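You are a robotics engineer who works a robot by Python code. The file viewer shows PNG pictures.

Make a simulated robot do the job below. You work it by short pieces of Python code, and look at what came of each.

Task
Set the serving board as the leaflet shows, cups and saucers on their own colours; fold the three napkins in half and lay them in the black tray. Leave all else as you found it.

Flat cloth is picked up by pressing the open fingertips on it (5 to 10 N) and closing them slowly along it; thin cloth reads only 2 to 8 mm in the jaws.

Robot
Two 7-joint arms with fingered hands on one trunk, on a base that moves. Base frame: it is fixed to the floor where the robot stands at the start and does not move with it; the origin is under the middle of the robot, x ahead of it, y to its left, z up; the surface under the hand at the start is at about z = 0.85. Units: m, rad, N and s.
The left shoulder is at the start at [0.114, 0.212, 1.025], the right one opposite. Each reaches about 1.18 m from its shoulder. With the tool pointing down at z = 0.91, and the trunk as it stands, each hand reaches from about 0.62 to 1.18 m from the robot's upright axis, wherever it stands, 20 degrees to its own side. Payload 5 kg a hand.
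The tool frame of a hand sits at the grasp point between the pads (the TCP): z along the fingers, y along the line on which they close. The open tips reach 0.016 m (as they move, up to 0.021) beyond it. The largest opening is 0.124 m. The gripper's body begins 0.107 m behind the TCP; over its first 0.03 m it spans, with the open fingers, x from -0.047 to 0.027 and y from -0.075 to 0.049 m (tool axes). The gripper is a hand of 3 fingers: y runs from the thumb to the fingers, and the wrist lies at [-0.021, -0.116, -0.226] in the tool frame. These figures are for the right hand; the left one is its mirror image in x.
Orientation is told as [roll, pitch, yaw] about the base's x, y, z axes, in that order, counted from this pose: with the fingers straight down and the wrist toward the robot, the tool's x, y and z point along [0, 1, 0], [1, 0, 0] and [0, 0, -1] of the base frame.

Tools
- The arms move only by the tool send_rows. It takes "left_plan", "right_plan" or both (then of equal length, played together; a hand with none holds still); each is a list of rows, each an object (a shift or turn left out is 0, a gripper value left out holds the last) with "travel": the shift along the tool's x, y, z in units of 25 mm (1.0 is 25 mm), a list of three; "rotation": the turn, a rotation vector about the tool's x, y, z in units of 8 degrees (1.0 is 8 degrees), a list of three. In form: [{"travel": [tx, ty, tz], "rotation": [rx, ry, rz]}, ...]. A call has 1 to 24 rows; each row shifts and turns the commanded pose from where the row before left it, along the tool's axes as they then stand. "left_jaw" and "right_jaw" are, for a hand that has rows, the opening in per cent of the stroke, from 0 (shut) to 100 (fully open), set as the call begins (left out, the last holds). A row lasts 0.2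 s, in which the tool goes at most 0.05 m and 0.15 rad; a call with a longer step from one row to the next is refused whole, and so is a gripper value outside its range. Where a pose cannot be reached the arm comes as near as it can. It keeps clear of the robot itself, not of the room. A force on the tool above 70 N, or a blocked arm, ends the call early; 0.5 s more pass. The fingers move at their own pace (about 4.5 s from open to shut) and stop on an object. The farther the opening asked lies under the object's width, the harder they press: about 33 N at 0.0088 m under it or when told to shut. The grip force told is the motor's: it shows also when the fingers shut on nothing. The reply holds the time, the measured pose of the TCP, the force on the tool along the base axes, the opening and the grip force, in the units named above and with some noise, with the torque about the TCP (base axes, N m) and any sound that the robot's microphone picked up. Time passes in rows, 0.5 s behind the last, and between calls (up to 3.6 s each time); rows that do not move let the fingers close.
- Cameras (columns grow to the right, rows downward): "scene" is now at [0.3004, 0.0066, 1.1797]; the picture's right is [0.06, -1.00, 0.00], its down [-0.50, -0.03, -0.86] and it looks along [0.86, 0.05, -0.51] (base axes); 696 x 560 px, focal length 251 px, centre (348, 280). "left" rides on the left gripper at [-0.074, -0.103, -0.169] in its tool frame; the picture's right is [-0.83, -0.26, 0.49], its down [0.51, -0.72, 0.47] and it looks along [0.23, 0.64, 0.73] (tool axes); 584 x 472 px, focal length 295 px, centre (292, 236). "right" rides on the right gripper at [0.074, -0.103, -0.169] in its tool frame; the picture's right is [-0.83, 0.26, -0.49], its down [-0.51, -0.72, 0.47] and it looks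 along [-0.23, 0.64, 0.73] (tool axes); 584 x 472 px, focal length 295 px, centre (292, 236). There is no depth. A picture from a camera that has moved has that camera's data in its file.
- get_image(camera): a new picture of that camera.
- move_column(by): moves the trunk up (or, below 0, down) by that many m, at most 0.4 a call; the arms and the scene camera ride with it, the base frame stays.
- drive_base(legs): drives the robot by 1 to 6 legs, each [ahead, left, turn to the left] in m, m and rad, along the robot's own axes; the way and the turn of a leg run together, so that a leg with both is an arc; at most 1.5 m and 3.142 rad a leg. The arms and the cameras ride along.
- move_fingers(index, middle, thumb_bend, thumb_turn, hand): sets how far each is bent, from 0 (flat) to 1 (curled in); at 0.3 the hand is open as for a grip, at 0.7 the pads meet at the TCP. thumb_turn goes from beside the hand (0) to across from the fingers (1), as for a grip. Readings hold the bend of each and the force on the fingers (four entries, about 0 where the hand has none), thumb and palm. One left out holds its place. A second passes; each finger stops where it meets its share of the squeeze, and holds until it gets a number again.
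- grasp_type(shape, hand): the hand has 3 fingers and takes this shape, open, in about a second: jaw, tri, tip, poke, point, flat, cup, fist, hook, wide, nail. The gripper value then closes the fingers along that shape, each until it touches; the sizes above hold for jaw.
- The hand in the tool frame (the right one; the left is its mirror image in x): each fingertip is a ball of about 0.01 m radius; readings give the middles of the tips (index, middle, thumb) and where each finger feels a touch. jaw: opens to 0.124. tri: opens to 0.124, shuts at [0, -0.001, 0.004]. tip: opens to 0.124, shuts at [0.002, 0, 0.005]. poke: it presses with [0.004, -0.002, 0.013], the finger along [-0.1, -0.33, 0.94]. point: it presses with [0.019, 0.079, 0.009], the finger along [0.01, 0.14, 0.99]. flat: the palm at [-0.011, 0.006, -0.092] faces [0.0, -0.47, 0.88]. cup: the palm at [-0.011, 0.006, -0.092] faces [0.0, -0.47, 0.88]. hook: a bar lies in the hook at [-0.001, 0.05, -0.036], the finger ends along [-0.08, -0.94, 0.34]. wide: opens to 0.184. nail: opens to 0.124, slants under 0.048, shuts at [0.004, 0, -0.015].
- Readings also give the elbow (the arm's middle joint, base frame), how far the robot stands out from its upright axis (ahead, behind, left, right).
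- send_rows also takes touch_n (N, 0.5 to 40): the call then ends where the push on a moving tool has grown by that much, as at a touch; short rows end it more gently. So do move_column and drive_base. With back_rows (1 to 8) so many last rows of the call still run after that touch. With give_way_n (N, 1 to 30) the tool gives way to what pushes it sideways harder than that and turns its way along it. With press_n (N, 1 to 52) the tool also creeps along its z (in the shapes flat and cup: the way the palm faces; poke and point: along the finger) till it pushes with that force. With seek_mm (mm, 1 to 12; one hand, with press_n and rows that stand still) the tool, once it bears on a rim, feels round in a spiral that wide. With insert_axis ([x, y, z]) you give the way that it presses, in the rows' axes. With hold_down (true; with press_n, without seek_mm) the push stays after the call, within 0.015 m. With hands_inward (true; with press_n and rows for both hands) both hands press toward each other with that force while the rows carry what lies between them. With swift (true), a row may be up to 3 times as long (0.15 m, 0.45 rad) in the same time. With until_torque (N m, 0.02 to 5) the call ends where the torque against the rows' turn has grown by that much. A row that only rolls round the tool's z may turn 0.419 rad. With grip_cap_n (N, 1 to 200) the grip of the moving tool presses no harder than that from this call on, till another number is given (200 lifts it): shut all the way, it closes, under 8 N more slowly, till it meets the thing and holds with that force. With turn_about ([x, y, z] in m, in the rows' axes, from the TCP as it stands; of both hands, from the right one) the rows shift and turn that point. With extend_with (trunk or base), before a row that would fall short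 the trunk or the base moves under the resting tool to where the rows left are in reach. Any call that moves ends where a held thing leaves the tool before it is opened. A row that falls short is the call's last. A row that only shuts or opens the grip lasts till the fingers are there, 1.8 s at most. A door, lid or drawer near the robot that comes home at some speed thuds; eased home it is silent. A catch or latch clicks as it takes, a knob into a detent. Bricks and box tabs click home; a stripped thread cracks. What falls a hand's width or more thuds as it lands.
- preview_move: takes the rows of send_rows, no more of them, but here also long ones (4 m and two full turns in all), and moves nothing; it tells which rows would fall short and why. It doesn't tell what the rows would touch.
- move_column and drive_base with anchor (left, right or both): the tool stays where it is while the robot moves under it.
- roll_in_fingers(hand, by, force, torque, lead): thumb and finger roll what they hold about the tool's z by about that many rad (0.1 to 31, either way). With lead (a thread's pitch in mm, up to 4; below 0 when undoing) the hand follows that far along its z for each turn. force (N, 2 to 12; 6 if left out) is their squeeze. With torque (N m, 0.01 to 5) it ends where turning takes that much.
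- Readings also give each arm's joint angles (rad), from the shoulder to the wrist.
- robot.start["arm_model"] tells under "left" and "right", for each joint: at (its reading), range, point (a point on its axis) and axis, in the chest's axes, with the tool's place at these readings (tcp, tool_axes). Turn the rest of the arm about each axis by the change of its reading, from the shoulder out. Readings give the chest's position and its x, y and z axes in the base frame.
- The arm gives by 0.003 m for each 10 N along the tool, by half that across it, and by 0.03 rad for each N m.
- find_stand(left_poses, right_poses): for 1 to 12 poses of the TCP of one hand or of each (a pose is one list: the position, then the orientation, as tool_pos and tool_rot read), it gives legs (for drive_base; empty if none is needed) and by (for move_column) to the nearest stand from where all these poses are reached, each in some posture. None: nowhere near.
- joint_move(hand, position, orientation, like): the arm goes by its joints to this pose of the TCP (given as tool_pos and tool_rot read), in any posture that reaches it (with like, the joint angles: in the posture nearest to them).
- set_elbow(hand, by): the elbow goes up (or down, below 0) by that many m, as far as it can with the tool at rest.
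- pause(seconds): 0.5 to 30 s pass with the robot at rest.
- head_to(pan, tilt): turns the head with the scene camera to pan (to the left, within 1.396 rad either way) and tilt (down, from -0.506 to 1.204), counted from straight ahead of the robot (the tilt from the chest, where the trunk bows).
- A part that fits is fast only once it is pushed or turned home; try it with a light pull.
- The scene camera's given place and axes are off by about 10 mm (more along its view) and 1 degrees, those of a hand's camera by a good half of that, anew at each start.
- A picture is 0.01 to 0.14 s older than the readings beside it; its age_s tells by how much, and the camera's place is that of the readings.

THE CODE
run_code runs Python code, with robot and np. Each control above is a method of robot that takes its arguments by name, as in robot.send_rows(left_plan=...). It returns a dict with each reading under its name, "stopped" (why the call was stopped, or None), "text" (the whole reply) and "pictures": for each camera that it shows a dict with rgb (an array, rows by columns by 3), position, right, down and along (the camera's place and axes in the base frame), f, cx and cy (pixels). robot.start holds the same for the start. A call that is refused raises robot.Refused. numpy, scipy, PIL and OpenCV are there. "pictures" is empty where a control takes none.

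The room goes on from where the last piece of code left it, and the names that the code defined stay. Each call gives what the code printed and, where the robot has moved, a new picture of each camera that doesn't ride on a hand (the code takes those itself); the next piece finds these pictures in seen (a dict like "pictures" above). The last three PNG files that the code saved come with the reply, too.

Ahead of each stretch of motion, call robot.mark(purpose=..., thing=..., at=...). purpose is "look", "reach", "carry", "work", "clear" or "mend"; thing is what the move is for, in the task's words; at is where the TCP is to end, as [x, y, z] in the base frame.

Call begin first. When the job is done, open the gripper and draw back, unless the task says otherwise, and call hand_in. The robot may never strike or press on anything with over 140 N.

Request:
begin()

```text
The code runs in /workdir/runs/start0.
t: 0.0
left_tool_pos: [0.6217, 0.4135, 1.0132]
left_tool_rot: [-0.002, -0.004, -0.002]
left_force: [0.0, 0.0, 0.0]
left_wrist_torque: [0.0, 0.0, 0.0]
left_finger_gap: 0.1239
left_finger_force: 0.1
left_shape: jaw
left_bend: [0.3, 0.3, 0.3, 0.97]
left_finger forces: [0.1, 0.1, 0.0, 0.0, 0.2, 0.1]
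left_fingertips: [[-0.0091, 0.0711, 0.0043], [0.0167, 0.0724, 0.005], [0.0006, -0.0716, 0.0018]]
left_joint angles: [1.614, 1.312, -0.293, 2.157, 1.361, -1.703, 0.646]
left_elbow: [0.2398, 0.6718, 0.973]
right_tool_pos: [0.5937, -0.1101, 1.0542]
right_tool_rot: [0.002, 0.0, -0.008]
right_force: [0.0, 0.0, 0.0]
right_wrist_torque: [0.0, 0.0, 0.0]
right_finger_gap: 0.1238
right_finger_force: 0.0
right_shape: jaw
right_bend: [0.3, 0.3, 0.3, 0.97]
right_finger forces: [0.0, 0.0, 0.0, 0.0, 0.0, 0.1]
right_fingertips: [[0.0086, 0.0703, 0.004], [-0.0158, 0.0725, 0.0052], [-0.0003, -0.0721, 0.0025]]
right_joint angles: [2.637, 0.866, -1.312, 2.278, 1.475, -1.726, 1.391]
right_elbow: [0.422, -0.5539, 1.159]
trunk travel left (down, up): [-0.214, 0.349]
robot x, y, heading: [-0.0015, -0.0011, 0.005]
stands out: [0.72, 0.3, 0.76, 0.64]
chest position: [0.098, -0.0, 1.037]
chest axes: [[0.7746, 0.0, -0.6325], [0.0, 1.0, 0.0], [0.6325, 0.0, 0.7746]]
head pan, tilt: [0.063, 0.531]
at 0 s; pictures: scene
```

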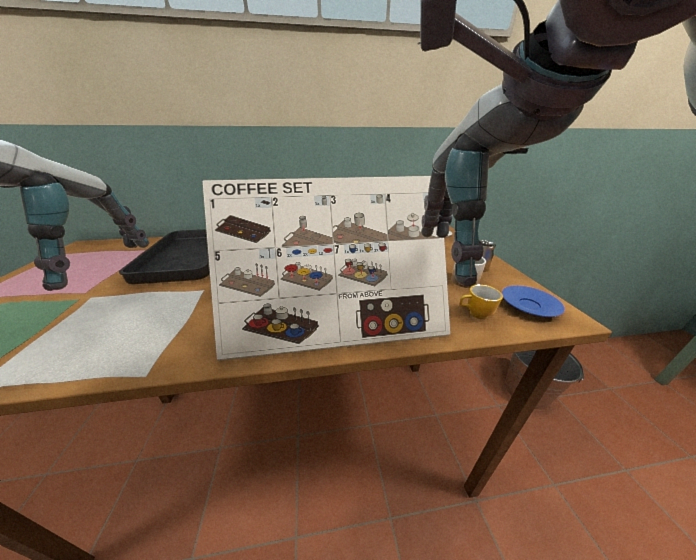

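```python
from PIL import Image
import cv2, json
print(robot.start.keys())
def save(p,name,scale=1,box=None):
    im=Image.fromarray(p['rgb'])
    if box: im=im.crop(box)
    if scale!=1: im=im.resize((int(im.width*scale),int(im.height*scale)),Image.LANCZOS)
    im.save(name)
P={}
for c in ['scene','left','right']:
    r=robot.get_image(camera=c)
    P[c]=r['pictures'][c]
    print(c,{k:v for k,v in P[c].items() if k!='rgb'})
save(P['scene'],'s.png',4,(190,165,470,370))
save(P['left'],'l.png',2)
save(P['right'],'r.png',2)
print(robot.start['arm_model'])
```

```text
dict_keys(['stopped', 'text', 't', 'left_tool_pos', 'left_tool_rot', 'left_force', 'left_wrist_torque', 'left_finger_gap', 'left_finger_force', 'left_shape', 'left_bend', 'left_finger forces', 'left_fingertips', 'left_joint angles', 'left_elbow', 'right_tool_pos', 'right_tool_rot', 'right_force', 'right_wrist_torque', 'right_finger_gap', 'right_finger_force', 'right_shape', 'right_bend', 'right_finger forces', 'right_fingertips', 'right_joint angles', 'right_elbow', 'trunk travel left (down, up)', 'robot x, y, heading', 'stands out', 'chest position', 'chest axes', 'head pan, tilt', 'pictures', 'arm_model'])
scene {'position': array([0.3004, 0.0066, 1.1797]), 'right': array([ 0.0633, -0.998 ,  0.    ]), 'down': array([-0.5043, -0.032 , -0.8629]), 'along': array([ 0.8612,  0.0546, -0.5053]), 'f': 250.7, 'cx': 348.0, 'cy': 280.0, 'age_s': 0.038}
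left {'position': array([0.5181, 0.3402, 1.1821]), 'right': array([-0.2616, -0.831 , -0.4909]), 'down': array([-0.7192,  0.507 , -0.4752]), 'along': array([ 0.6437,  0.2287, -0.7303]), 'f': 294.9, 'cx': 292.0, 'cy': 236.0, 'age_s': 0.043}
right {'position': array([ 0.4905, -0.0362,  1.222 ]), 'right': array([ 0.2541, -0.8328,  0.4919]), 'down': array([-0.726 , -0.5003, -0.4719]), 'along': array([ 0.6391, -0.2371, -0.7317]), 'f': 294.9, 'cx': 292.0, 'cy': 236.0, 'age_s': 0.022}
{'left': {'at': [1.61426, 1.31179, -0.29339, 2.15758, 1.36188, -1.70292, 0.64647], 'range': [[-1.15192, 2.96706], [-0.40143, 2.56563], [-2.56563, 2.56563], [0.03491, 2.51327], [-2.86234, 2.86234], [-2.00713, 2.00713], [-3.00197, 3.00197]], 'point': [[0.02, 0.1279, 0.0], [0.02, 0.2117, 0.0], [0.0567, 0.3505, 0.0016], [0.1509, 0.6715, 0.0401], [0.1712, 0.6146, 0.1728], [0.1881, 0.4354, 0.4131], [0.2416, 0.4353, 0.4002]], 'axis': [[0.0, -1.0, 0.0], [-0.0435, 0.0, 0.9991], [-0.2558, -0.9667, -0.0111], [0.9371, -0.2451, -0.2486], [-0.0562, 0.5969, -0.8004], [-0.1428, -0.7982, -0.5852], [-0.9721, 0.002, 0.2344]], 'slides': [False, False, False, False, False, False, False], 'tcp': [0.4208, 0.4135, 0.3126], 'tool_axes': [[0.002, 1.0, -0.0004], [0.7722, -0.0013, 0.6353], [0.6353, -0.0016, -0.7722]]}, 'right': {'at': [2.63807, 0.86568, -1.31319, 2.27783, 1.47533, -1.72543, 1.3912], 'range': [[-1.15192, 2.96706], [-0.40143, 2.56563], [-2.56563, 2.56563], [0.03491, 2.51327], [-2.86234, 2.86234], [-2.00713, 2.00713], [-3.00197, 3.00197]], 'point': [[0.02, -0.128, 0.0], [0.02, -0.2117, 0.0], [0.0649, -0.321, 0.0815], [0.1743, -0.5536, 0.2991], [0.1715, -0.4225, 0.3629], [0.1407, -0.1309, 0.4275], [0.1941, -0.1311, 0.4145]], 'axis': [[0.0, -1.0, 0.0], [0.8759, 0.0, -0.4825], [0.3127, -0.7616, 0.5676], [-0.9406, -0.1651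, 0.2967], [-0.1026, 0.9712, 0.2151], [0.2325, -0.1869, 0.9545], [0.9714, -0.0035, -0.2373]], 'slides': [False, False, False, False, False, False, False], 'tcp': [0.3732, -0.11, 0.3264], 'tool_axes': [[0.0054, 1.0, 0.0072], [0.7741, -0.0087, 0.633], [0.633, 0.0022, -0.7741]]}}
at 0 s; pictures: s.png, l.png, r.png
```

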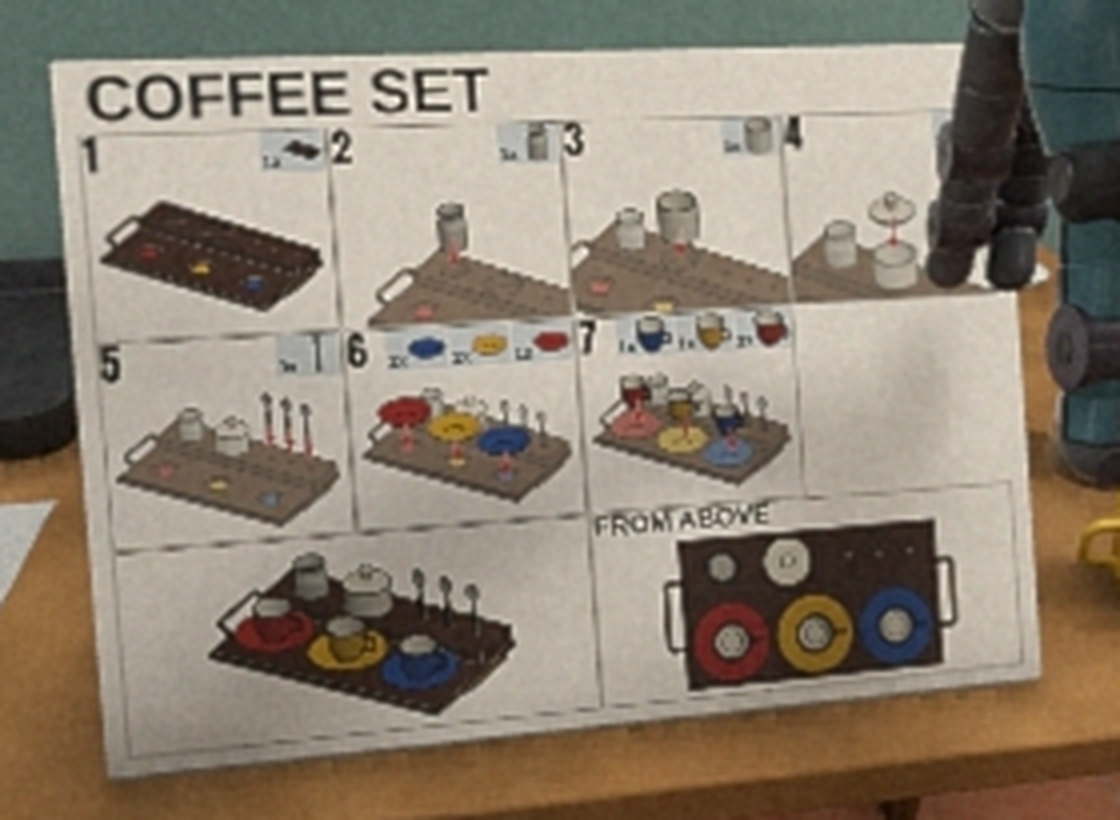

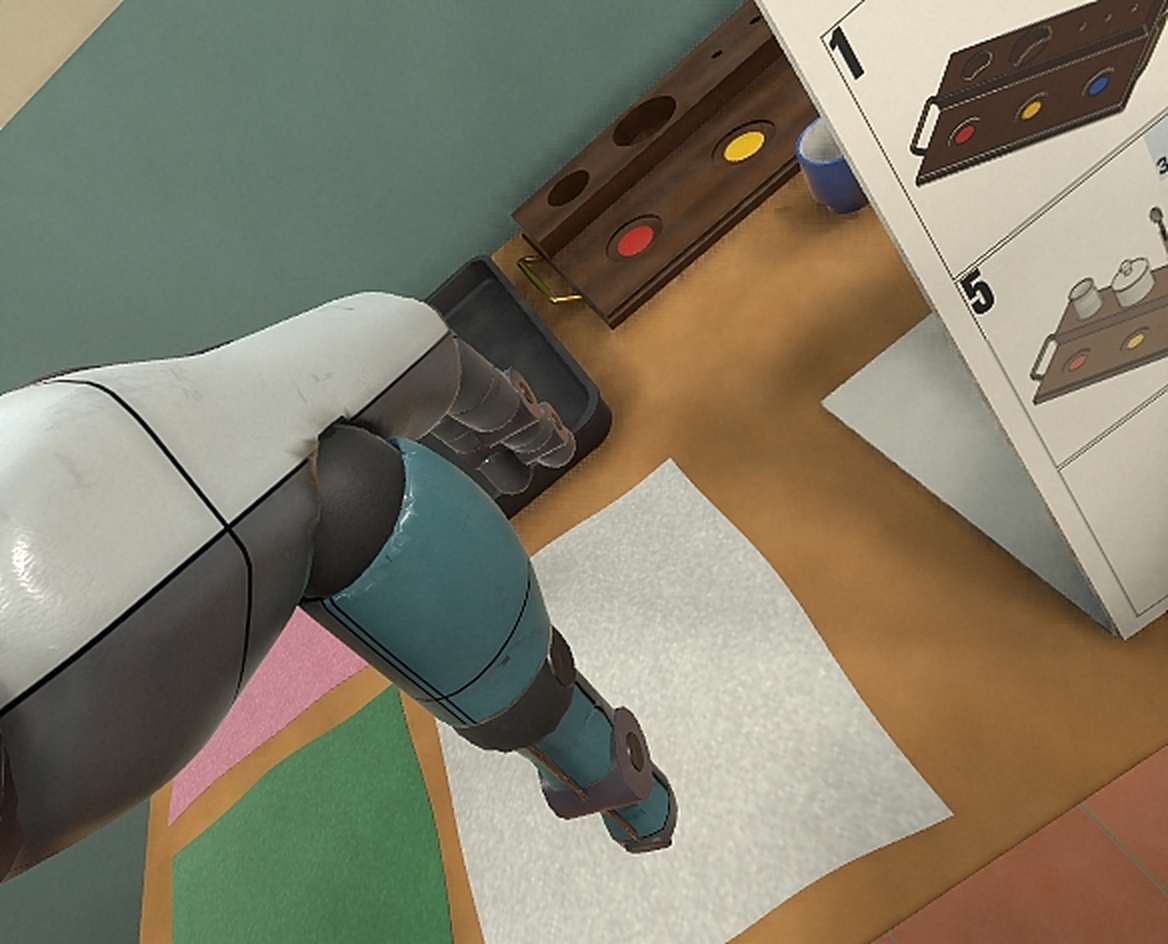

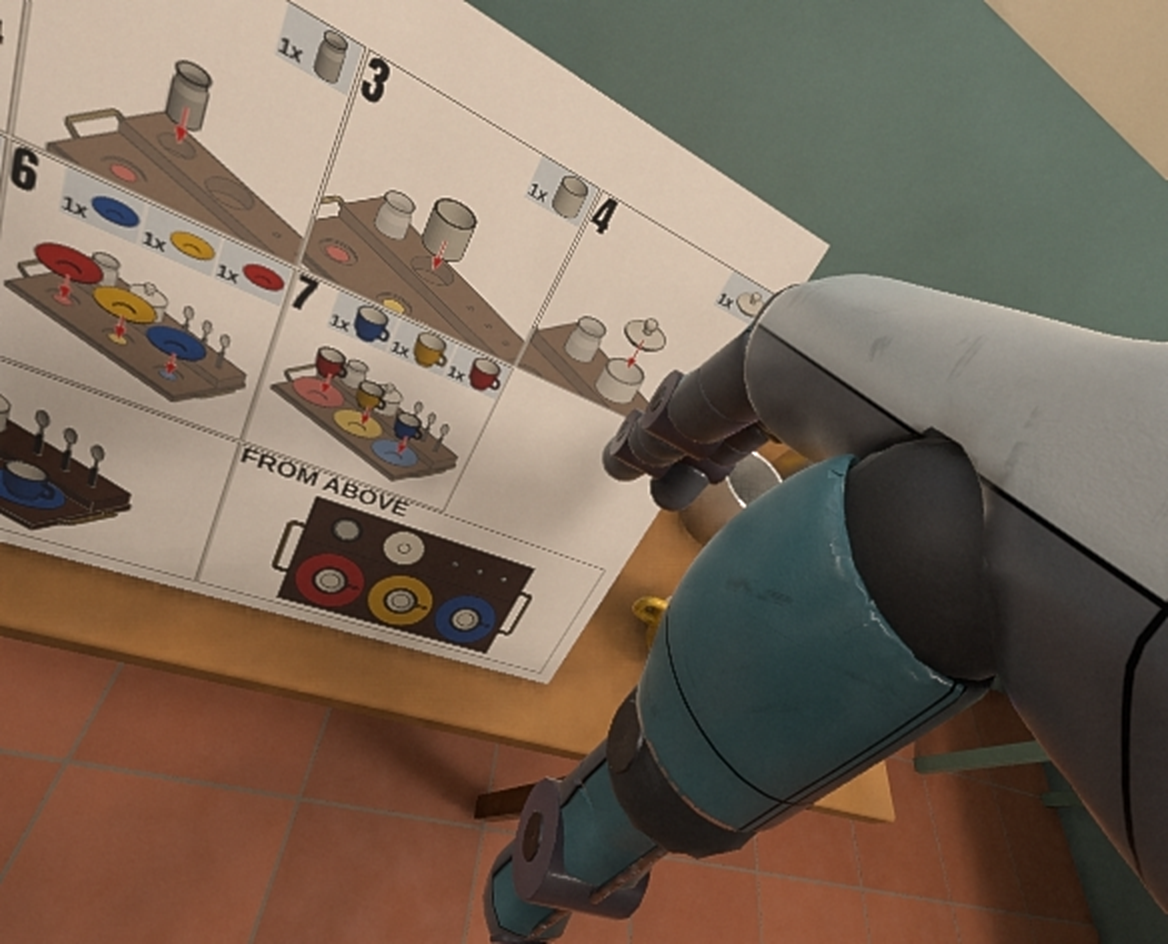

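```python
def avgimg(c,n=6):
    ps=[robot.get_image(camera=c)['pictures'][c] for _ in range(n)]
    p=dict(ps[-1]); p['rgb']=np.mean([q['rgb'].astype(float) for q in ps],0).round().astype(np.uint8)
    return p
P['right']=avgimg('right'); P['scene']=avgimg('scene'); P['left']=avgimg('left')
def plane_warp(p,quad,W,H,name):
    M=cv2.getPerspectiveTransform(np.float32(quad),np.float32([[0,0],[W,0],[W,H],[0,H]]))
    Image.fromarray(cv2.warpPerspective(p['rgb'],M,(W,H),flags=cv2.INTER_CUBIC)).save(name)
save(P['right'],'a.png',4,(0,100,290,350))
save(P['right'],'b.png',4,(0,0,400,220))
save(P['scene'],'c.png',7,(230,280,440,350))
```

```text
at 0 s; pictures: a.png, b.png, c.png
```

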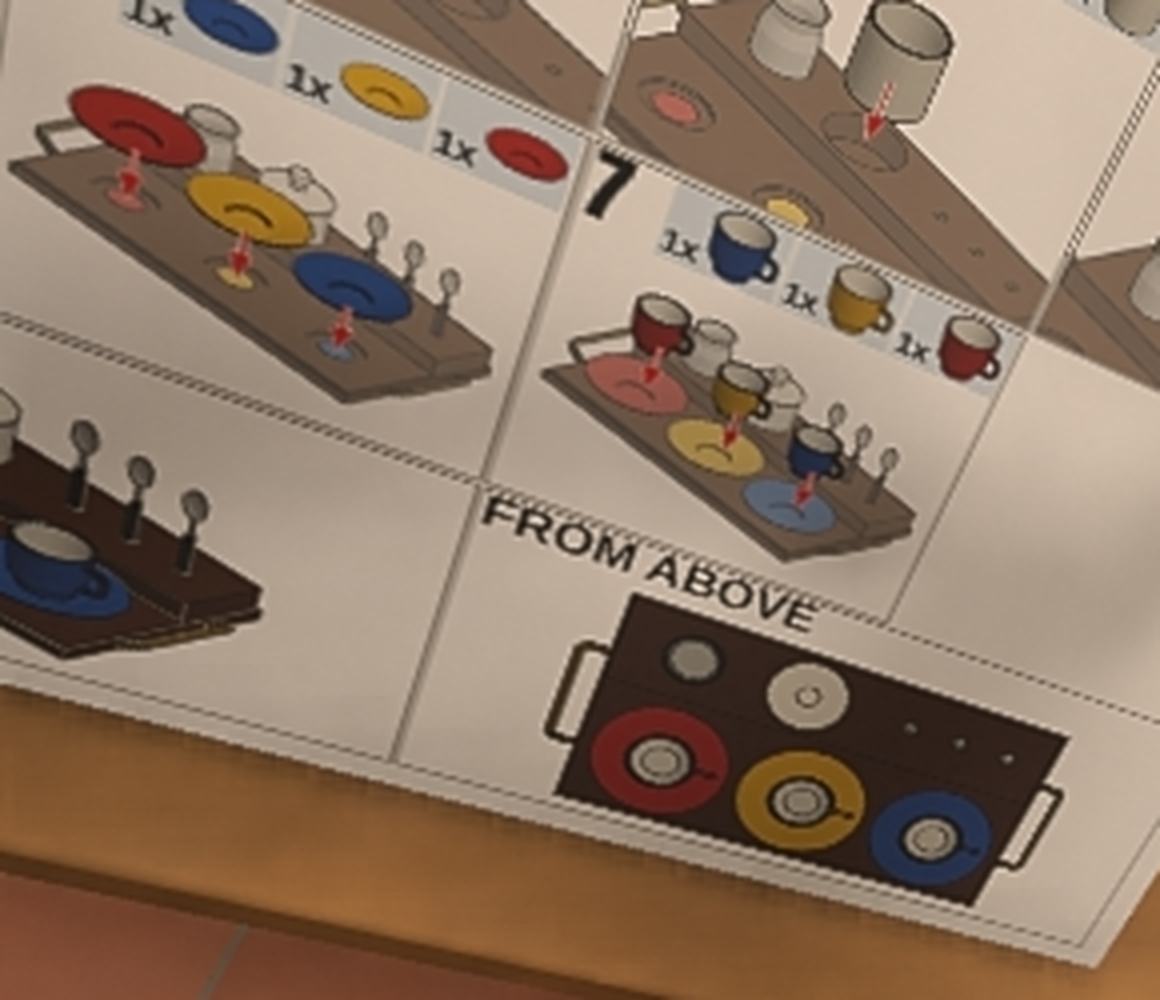

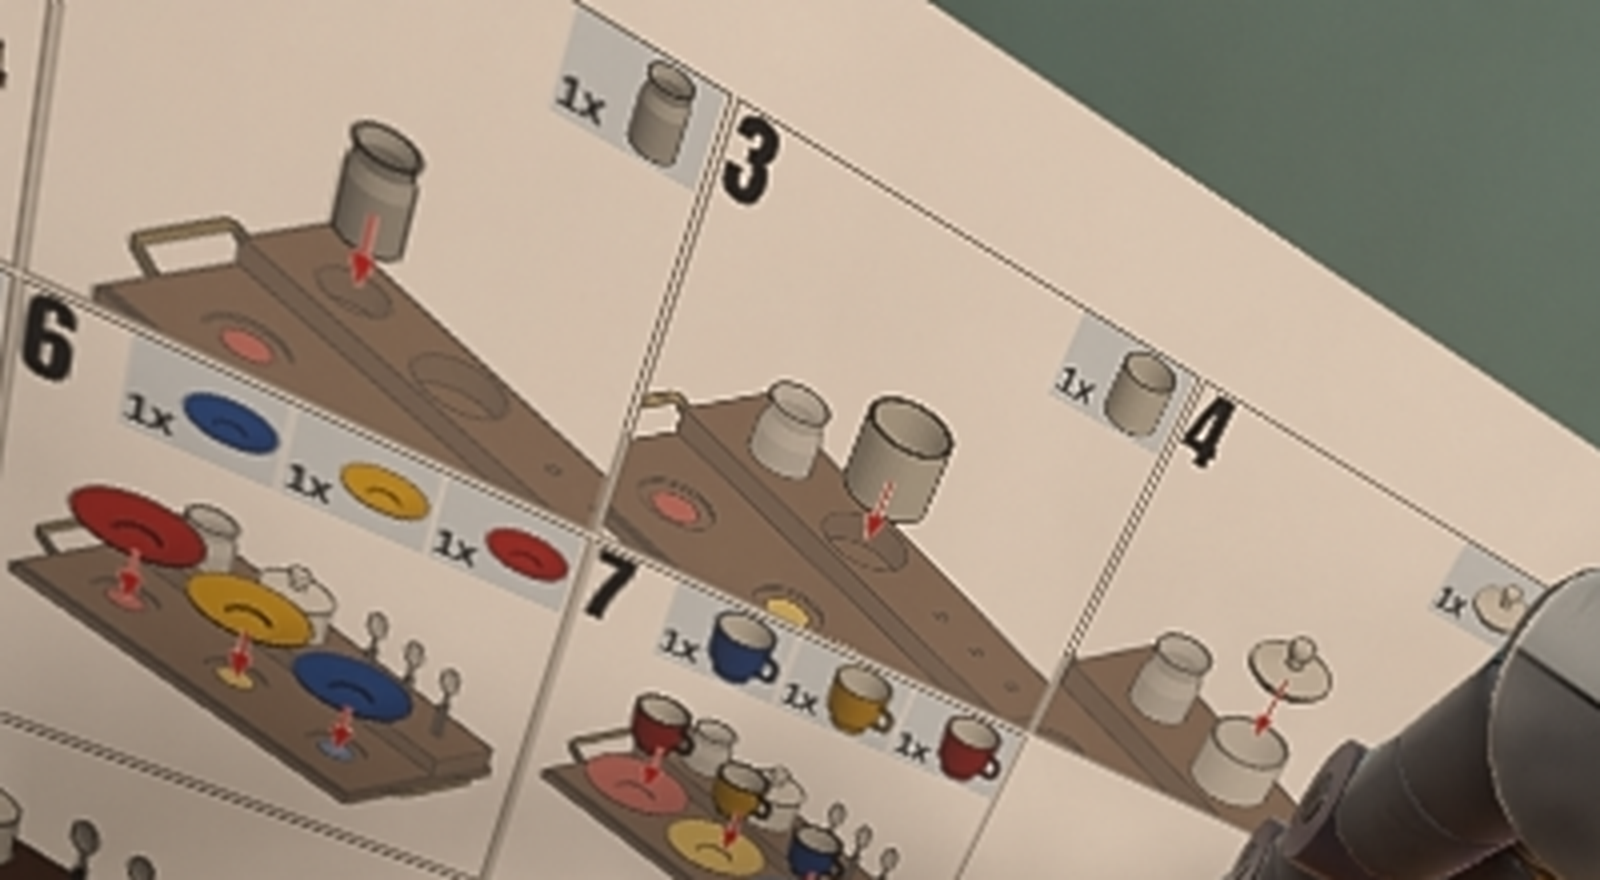

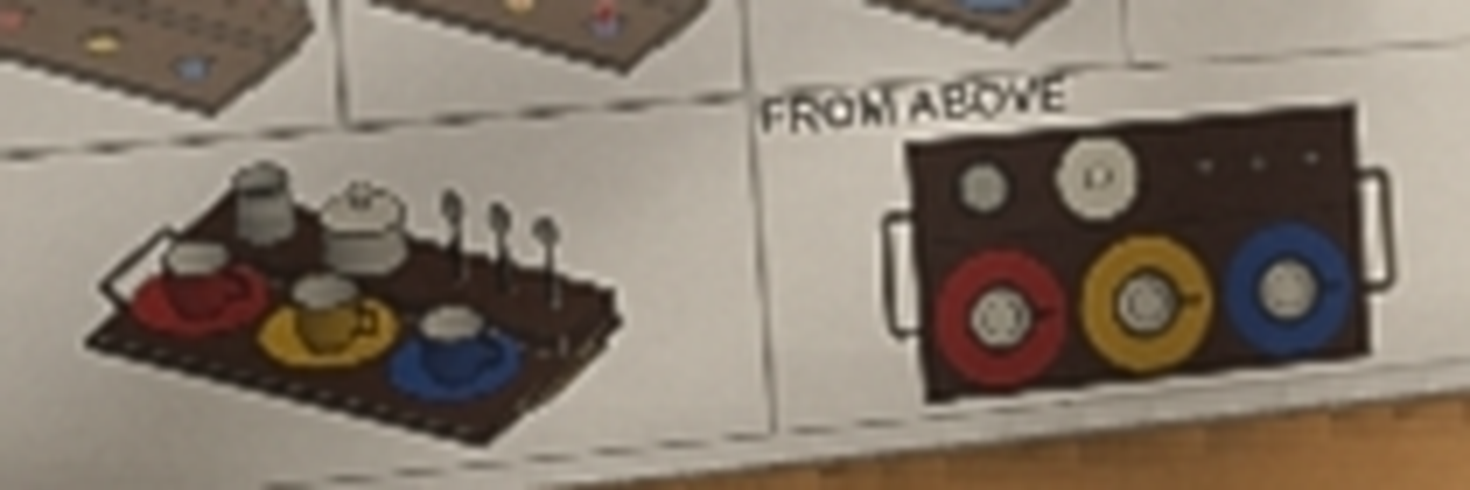

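```python
P0=dict(P)
robot.mark(purpose="look",thing="serving board and the things behind the leaflet",at=[0.594,-0.11,1.37])
r=robot.move_column(by=0.32)
print(r['text'])
```

```text
t: 4.6
left_tool_pos: [0.6231, 0.413, 1.3308]
left_tool_rot: [-0.003, 0.0, -0.002]
left_force: [-0.3, -0.1, -0.5]
left_wrist_torque: [-0.01, -0.09, 0.01]
left_finger_gap: 0.1239
left_finger_force: 0.1
left_shape: jaw
left_bend: [0.3, 0.3, 0.3, 0.97]
left_finger forces: [0.0, 0.1, 0.0, 0.0, 0.0, 0.1]
left_fingertips: [[-0.0091, 0.0711, 0.0043], [0.0167, 0.0724, 0.005], [0.0006, -0.0716, 0.0018]]
left_joint angles: [1.281, 1.124, -0.414, 1.979, 1.204, -1.747, 0.555]
left_elbow: [0.2351, 0.6372, 1.2698]
right_tool_pos: [0.5951, -0.1101, 1.3716]
right_tool_rot: [0.002, 0.0, -0.008]
right_force: [-0.1, 0.0, 0.4]
right_wrist_torque: [-0.01, 0.0, -0.01]
right_finger_gap: 0.1238
right_finger_force: 0.0
right_shape: jaw
right_bend: [0.3, 0.3, 0.3, 0.97]
right_finger forces: [0.1, 0.0, 0.1, 0.0, 0.0, 0.0]
right_fingertips: [[0.0086, 0.0703, 0.004], [-0.0158, 0.0725, 0.0052], [-0.0003, -0.0721, 0.0025]]
right_joint angles: [1.84, 0.738, -1.011, 2.107, 1.236, -1.89, 1.196]
right_elbow: [0.402, -0.511, 1.3831]
trunk travel left (down, up): [-0.534, 0.029]
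robot x, y, heading: [-0.0013, -0.0011, 0.005]
stands out: [0.72, 0.26, 0.73, 0.6]
chest position: [0.0104, 0.0002, 1.356]
chest axes: [[0.9722, -0.0001, -0.2343], [0.0001, 1.0, -0.0001], [0.2343, 0.0, 0.9722]]
head pan, tilt: [0.063, 0.531]
at 5 s; pictures: scene
```

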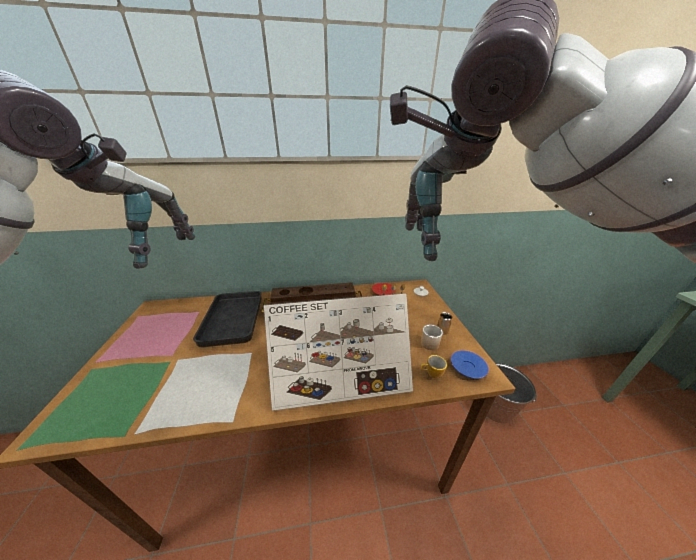

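```python
P1={c:avgimg(c) for c in ['scene','left','right']}
for c in P1: print(c,{k:v for k,v in P1[c].items() if k!='rgb'})
save(P1['scene'],'s.png',5,(250,265,530,425))
save(P1['left'],'l.png',2)
save(P1['right'],'r.png',2)
```

```text
scene {'position': array([0.1709, 0.0066, 1.5338]), 'right': array([ 0.0632, -0.998 ,  0.    ]), 'down': array([-0.5051, -0.032 , -0.8625]), 'along': array([ 0.8607,  0.0545, -0.5061]), 'f': 250.7, 'cx': 348.0, 'cy': 280.0, 'age_s': 0.026}
left {'position': array([0.5198, 0.3403, 1.5003]), 'right': array([-0.2638, -0.8319, -0.4882]), 'down': array([-0.72  ,  0.5066, -0.4742]), 'along': array([ 0.6418,  0.2264, -0.7327]), 'f': 294.9, 'cx': 292.0, 'cy': 236.0, 'age_s': 0.031}
right {'position': array([ 0.4921, -0.0361,  1.5398]), 'right': array([ 0.2538, -0.8327,  0.4921]), 'down': array([-0.7267, -0.4999, -0.4711]), 'along': array([ 0.6383, -0.238 , -0.732 ]), 'f': 294.9, 'cx': 292.0, 'cy': 236.0, 'age_s': 0.043}
at 5 s; pictures: s.png, l.png, r.png
```

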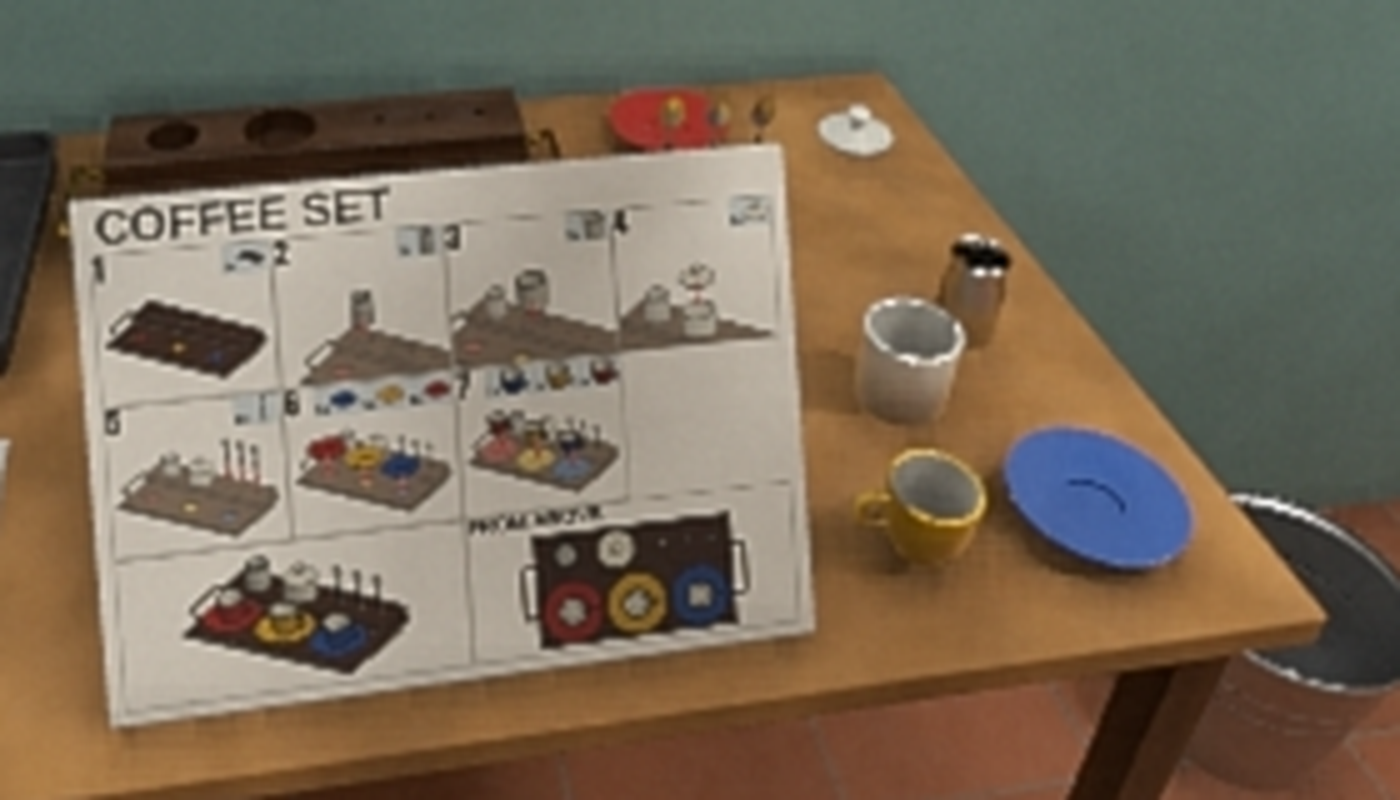

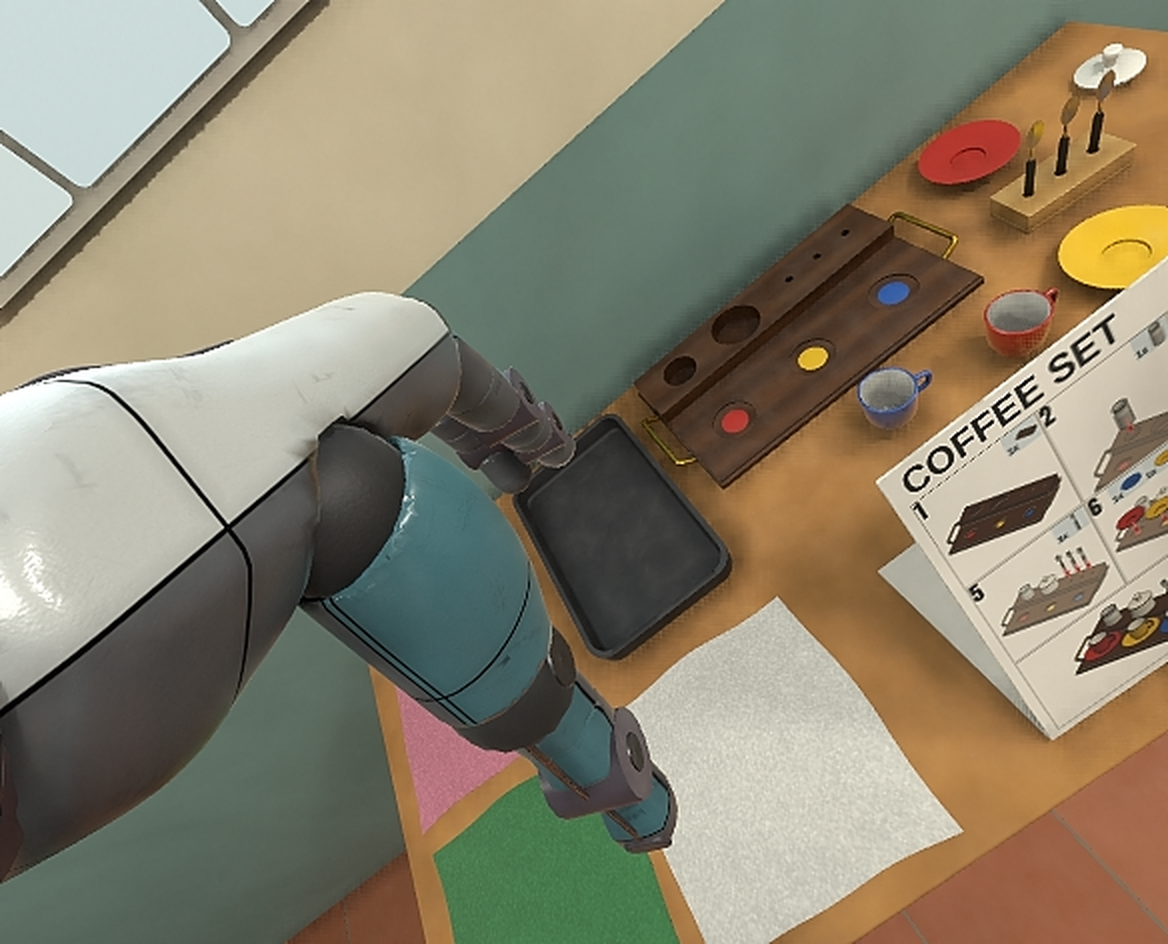

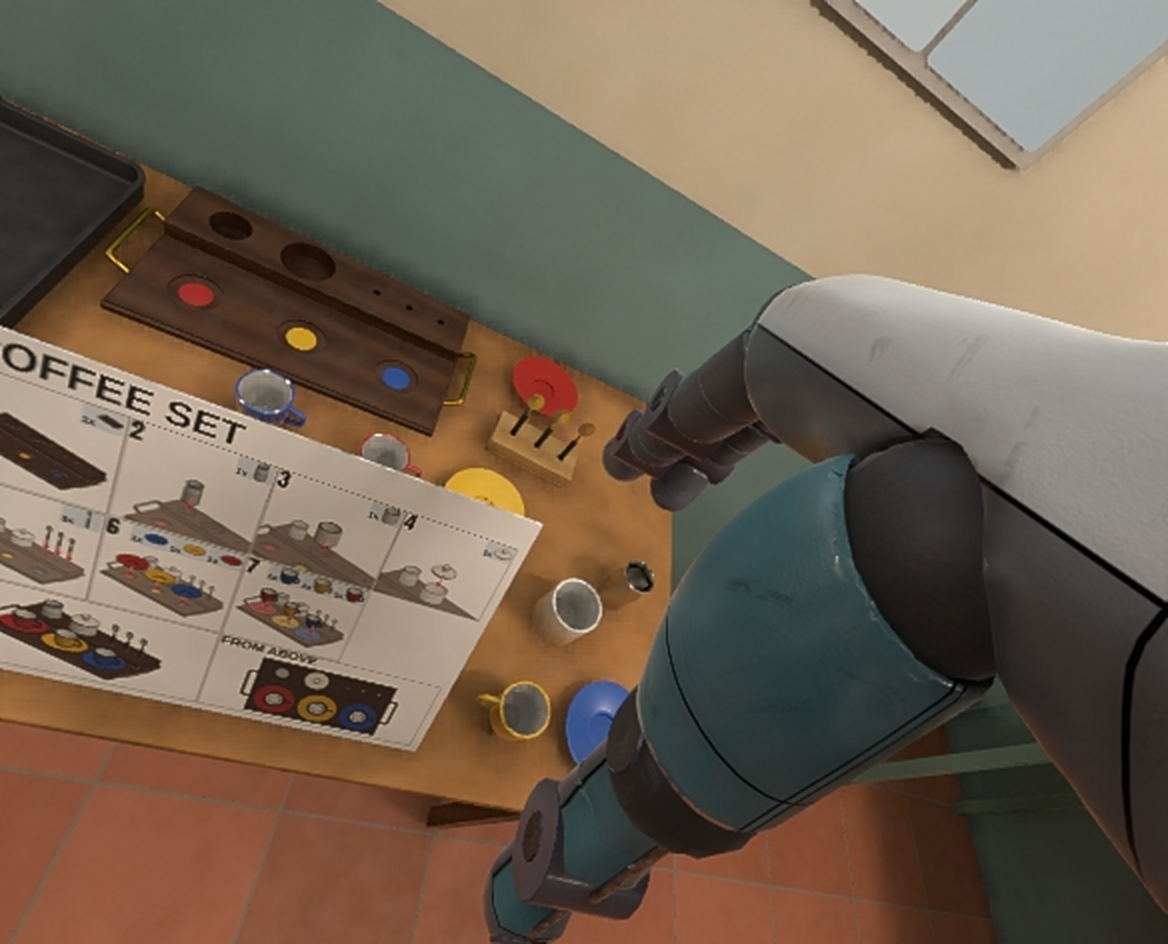

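```python
from PIL import ImageDraw
from scipy.spatial.transform import Rotation as Rot
from scipy.optimize import least_squares
np.set_printoptions(precision=4,suppress=True,linewidth=160)
def ray(p,u,v):
    d=p['along']+p['right']*(u-p['cx'])/p['f']+p['down']*(v-p['cy'])/p['f']
    return np.array(p['position']),d/np.linalg.norm(d)
def onz(p,u,v,z):
    o,d=ray(p,u,v); return o+d*(z-o[2])/d[2]
def proj(p,X):
    X=np.asarray(X,float)-p['position']
    z=X@p['along']
    return np.stack([p['cx']+p['f']*(X@p['right'])/z,p['cy']+p['f']*(X@p['down'])/z],-1)
def tri(obs):
    A=np.zeros((3,3));b=np.zeros(3)
    for p,u,v in obs:
        o,d=ray(p,u,v);M=np.eye(3)-np.outer(d,d);A+=M;b+=M@o
    X=np.linalg.solve(A,b)
    return X,[np.round(proj(p,X)-[u,v],1).tolist() for p,u,v in obs]
# pixel convention: continuous coords, pixel i covers [i,i+1]
def zoom(p,box,s,name,grid=10,pts=None,gamma=1.0,lines=None):
    rgb=p['rgb']
    if gamma!=1: rgb=(255*(rgb/255.)**gamma).astype(np.uint8)
    im=Image.fromarray(rgb).crop(box); im=im.resize((im.width*s,im.height*s),Image.BICUBIC)
    d=ImageDraw.Draw(im)
    if grid:
        for x in range((box[0]//grid+1)*grid,box[2],grid):
            X=(x-box[0])*s; d.line([X,0,X,8],fill=(0,255,255)); d.text((X+2,8),str(x),fill=(0,255,255))
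            for y in range((box[1]//grid+1)*grid,box[3],grid):
                Y=(y-box[1])*s; d.ellipse([X-1,Y-1,X+1,Y+1],fill=(0,255,255))
        for y in range((box[1]//grid+1)*grid,box[3],grid):
            Y=(y-box[1])*s; d.line([0,Y,8,Y],fill=(0,255,255)); d.text((10,Y-5),str(y),fill=(0,255,255))
    if pts is not None:
        for u,v in pts:
            X=(u-box[0])*s;Y=(v-box[1])*s; d.ellipse([X-1.5,Y-1.5,X+1.5,Y+1.5],fill=(255,0,255))
    if lines is not None:
        for L in lines:
            d.line([((u-box[0])*s,(v-box[1])*s) for u,v in L],fill=(0,255,0),width=1)
    im.save(name)
def ortho(p,z,xr,yr,res,name=None,grid=0.05,gamma=1.0):
    xs=np.arange(xr[1],xr[0],-res); ys=np.arange(yr[1],yr[0],-res)
    X,Y=np.meshgrid(xs,ys,indexing='ij')
    uv=proj(p,np.stack([X,Y,np.full_like(X,z)],-1))-0.5
    rgb=p['rgb']
    if gamma!=1: rgb=(255*(rgb/255.)**gamma).astype(np.uint8)
    im=cv2.remap(rgb,uv[...,0].astype(np.float32),uv[...,1].astype(np.float32),cv2.INTER_CUBIC)
    if name is None: return im
    I=Image.fromarray(im); d=ImageDraw.Draw(I)
    if grid:
        gx=np.arange(np.ceil(xr[0]/grid)*grid,xr[1],grid); gy=np.arange(np.ceil(yr[0]/grid)*grid,yr[1],grid)
        for x in gx:
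            r_=(xr[1]-x)/res; d.text((2,r_-5),'%.2f'%x,fill=(0,255,255))
            for y in gy:
                c_=(yr[1]-y)/res; d.ellipse([c_-1,r_-1,c_+1,r_+1],fill=(0,255,255))
        for y in gy: d.text(((yr[1]-y)/res-12,2),'%.2f'%y,fill=(0,255,255))
    I.save(name); return im
zoom(P1['left'],(300,0,584,260),5,'l.png',20,gamma=0.75)
zoom(P1['right'],(40,80,350,400),4,'r.png',20,gamma=0.75)
ortho(P1['scene'],0.85,(0.4,1.5),(-0.75,1.25),0.00125,'o.png',0.1)
```

```text
at 5 s; pictures: l.png, r.png, o.png
```

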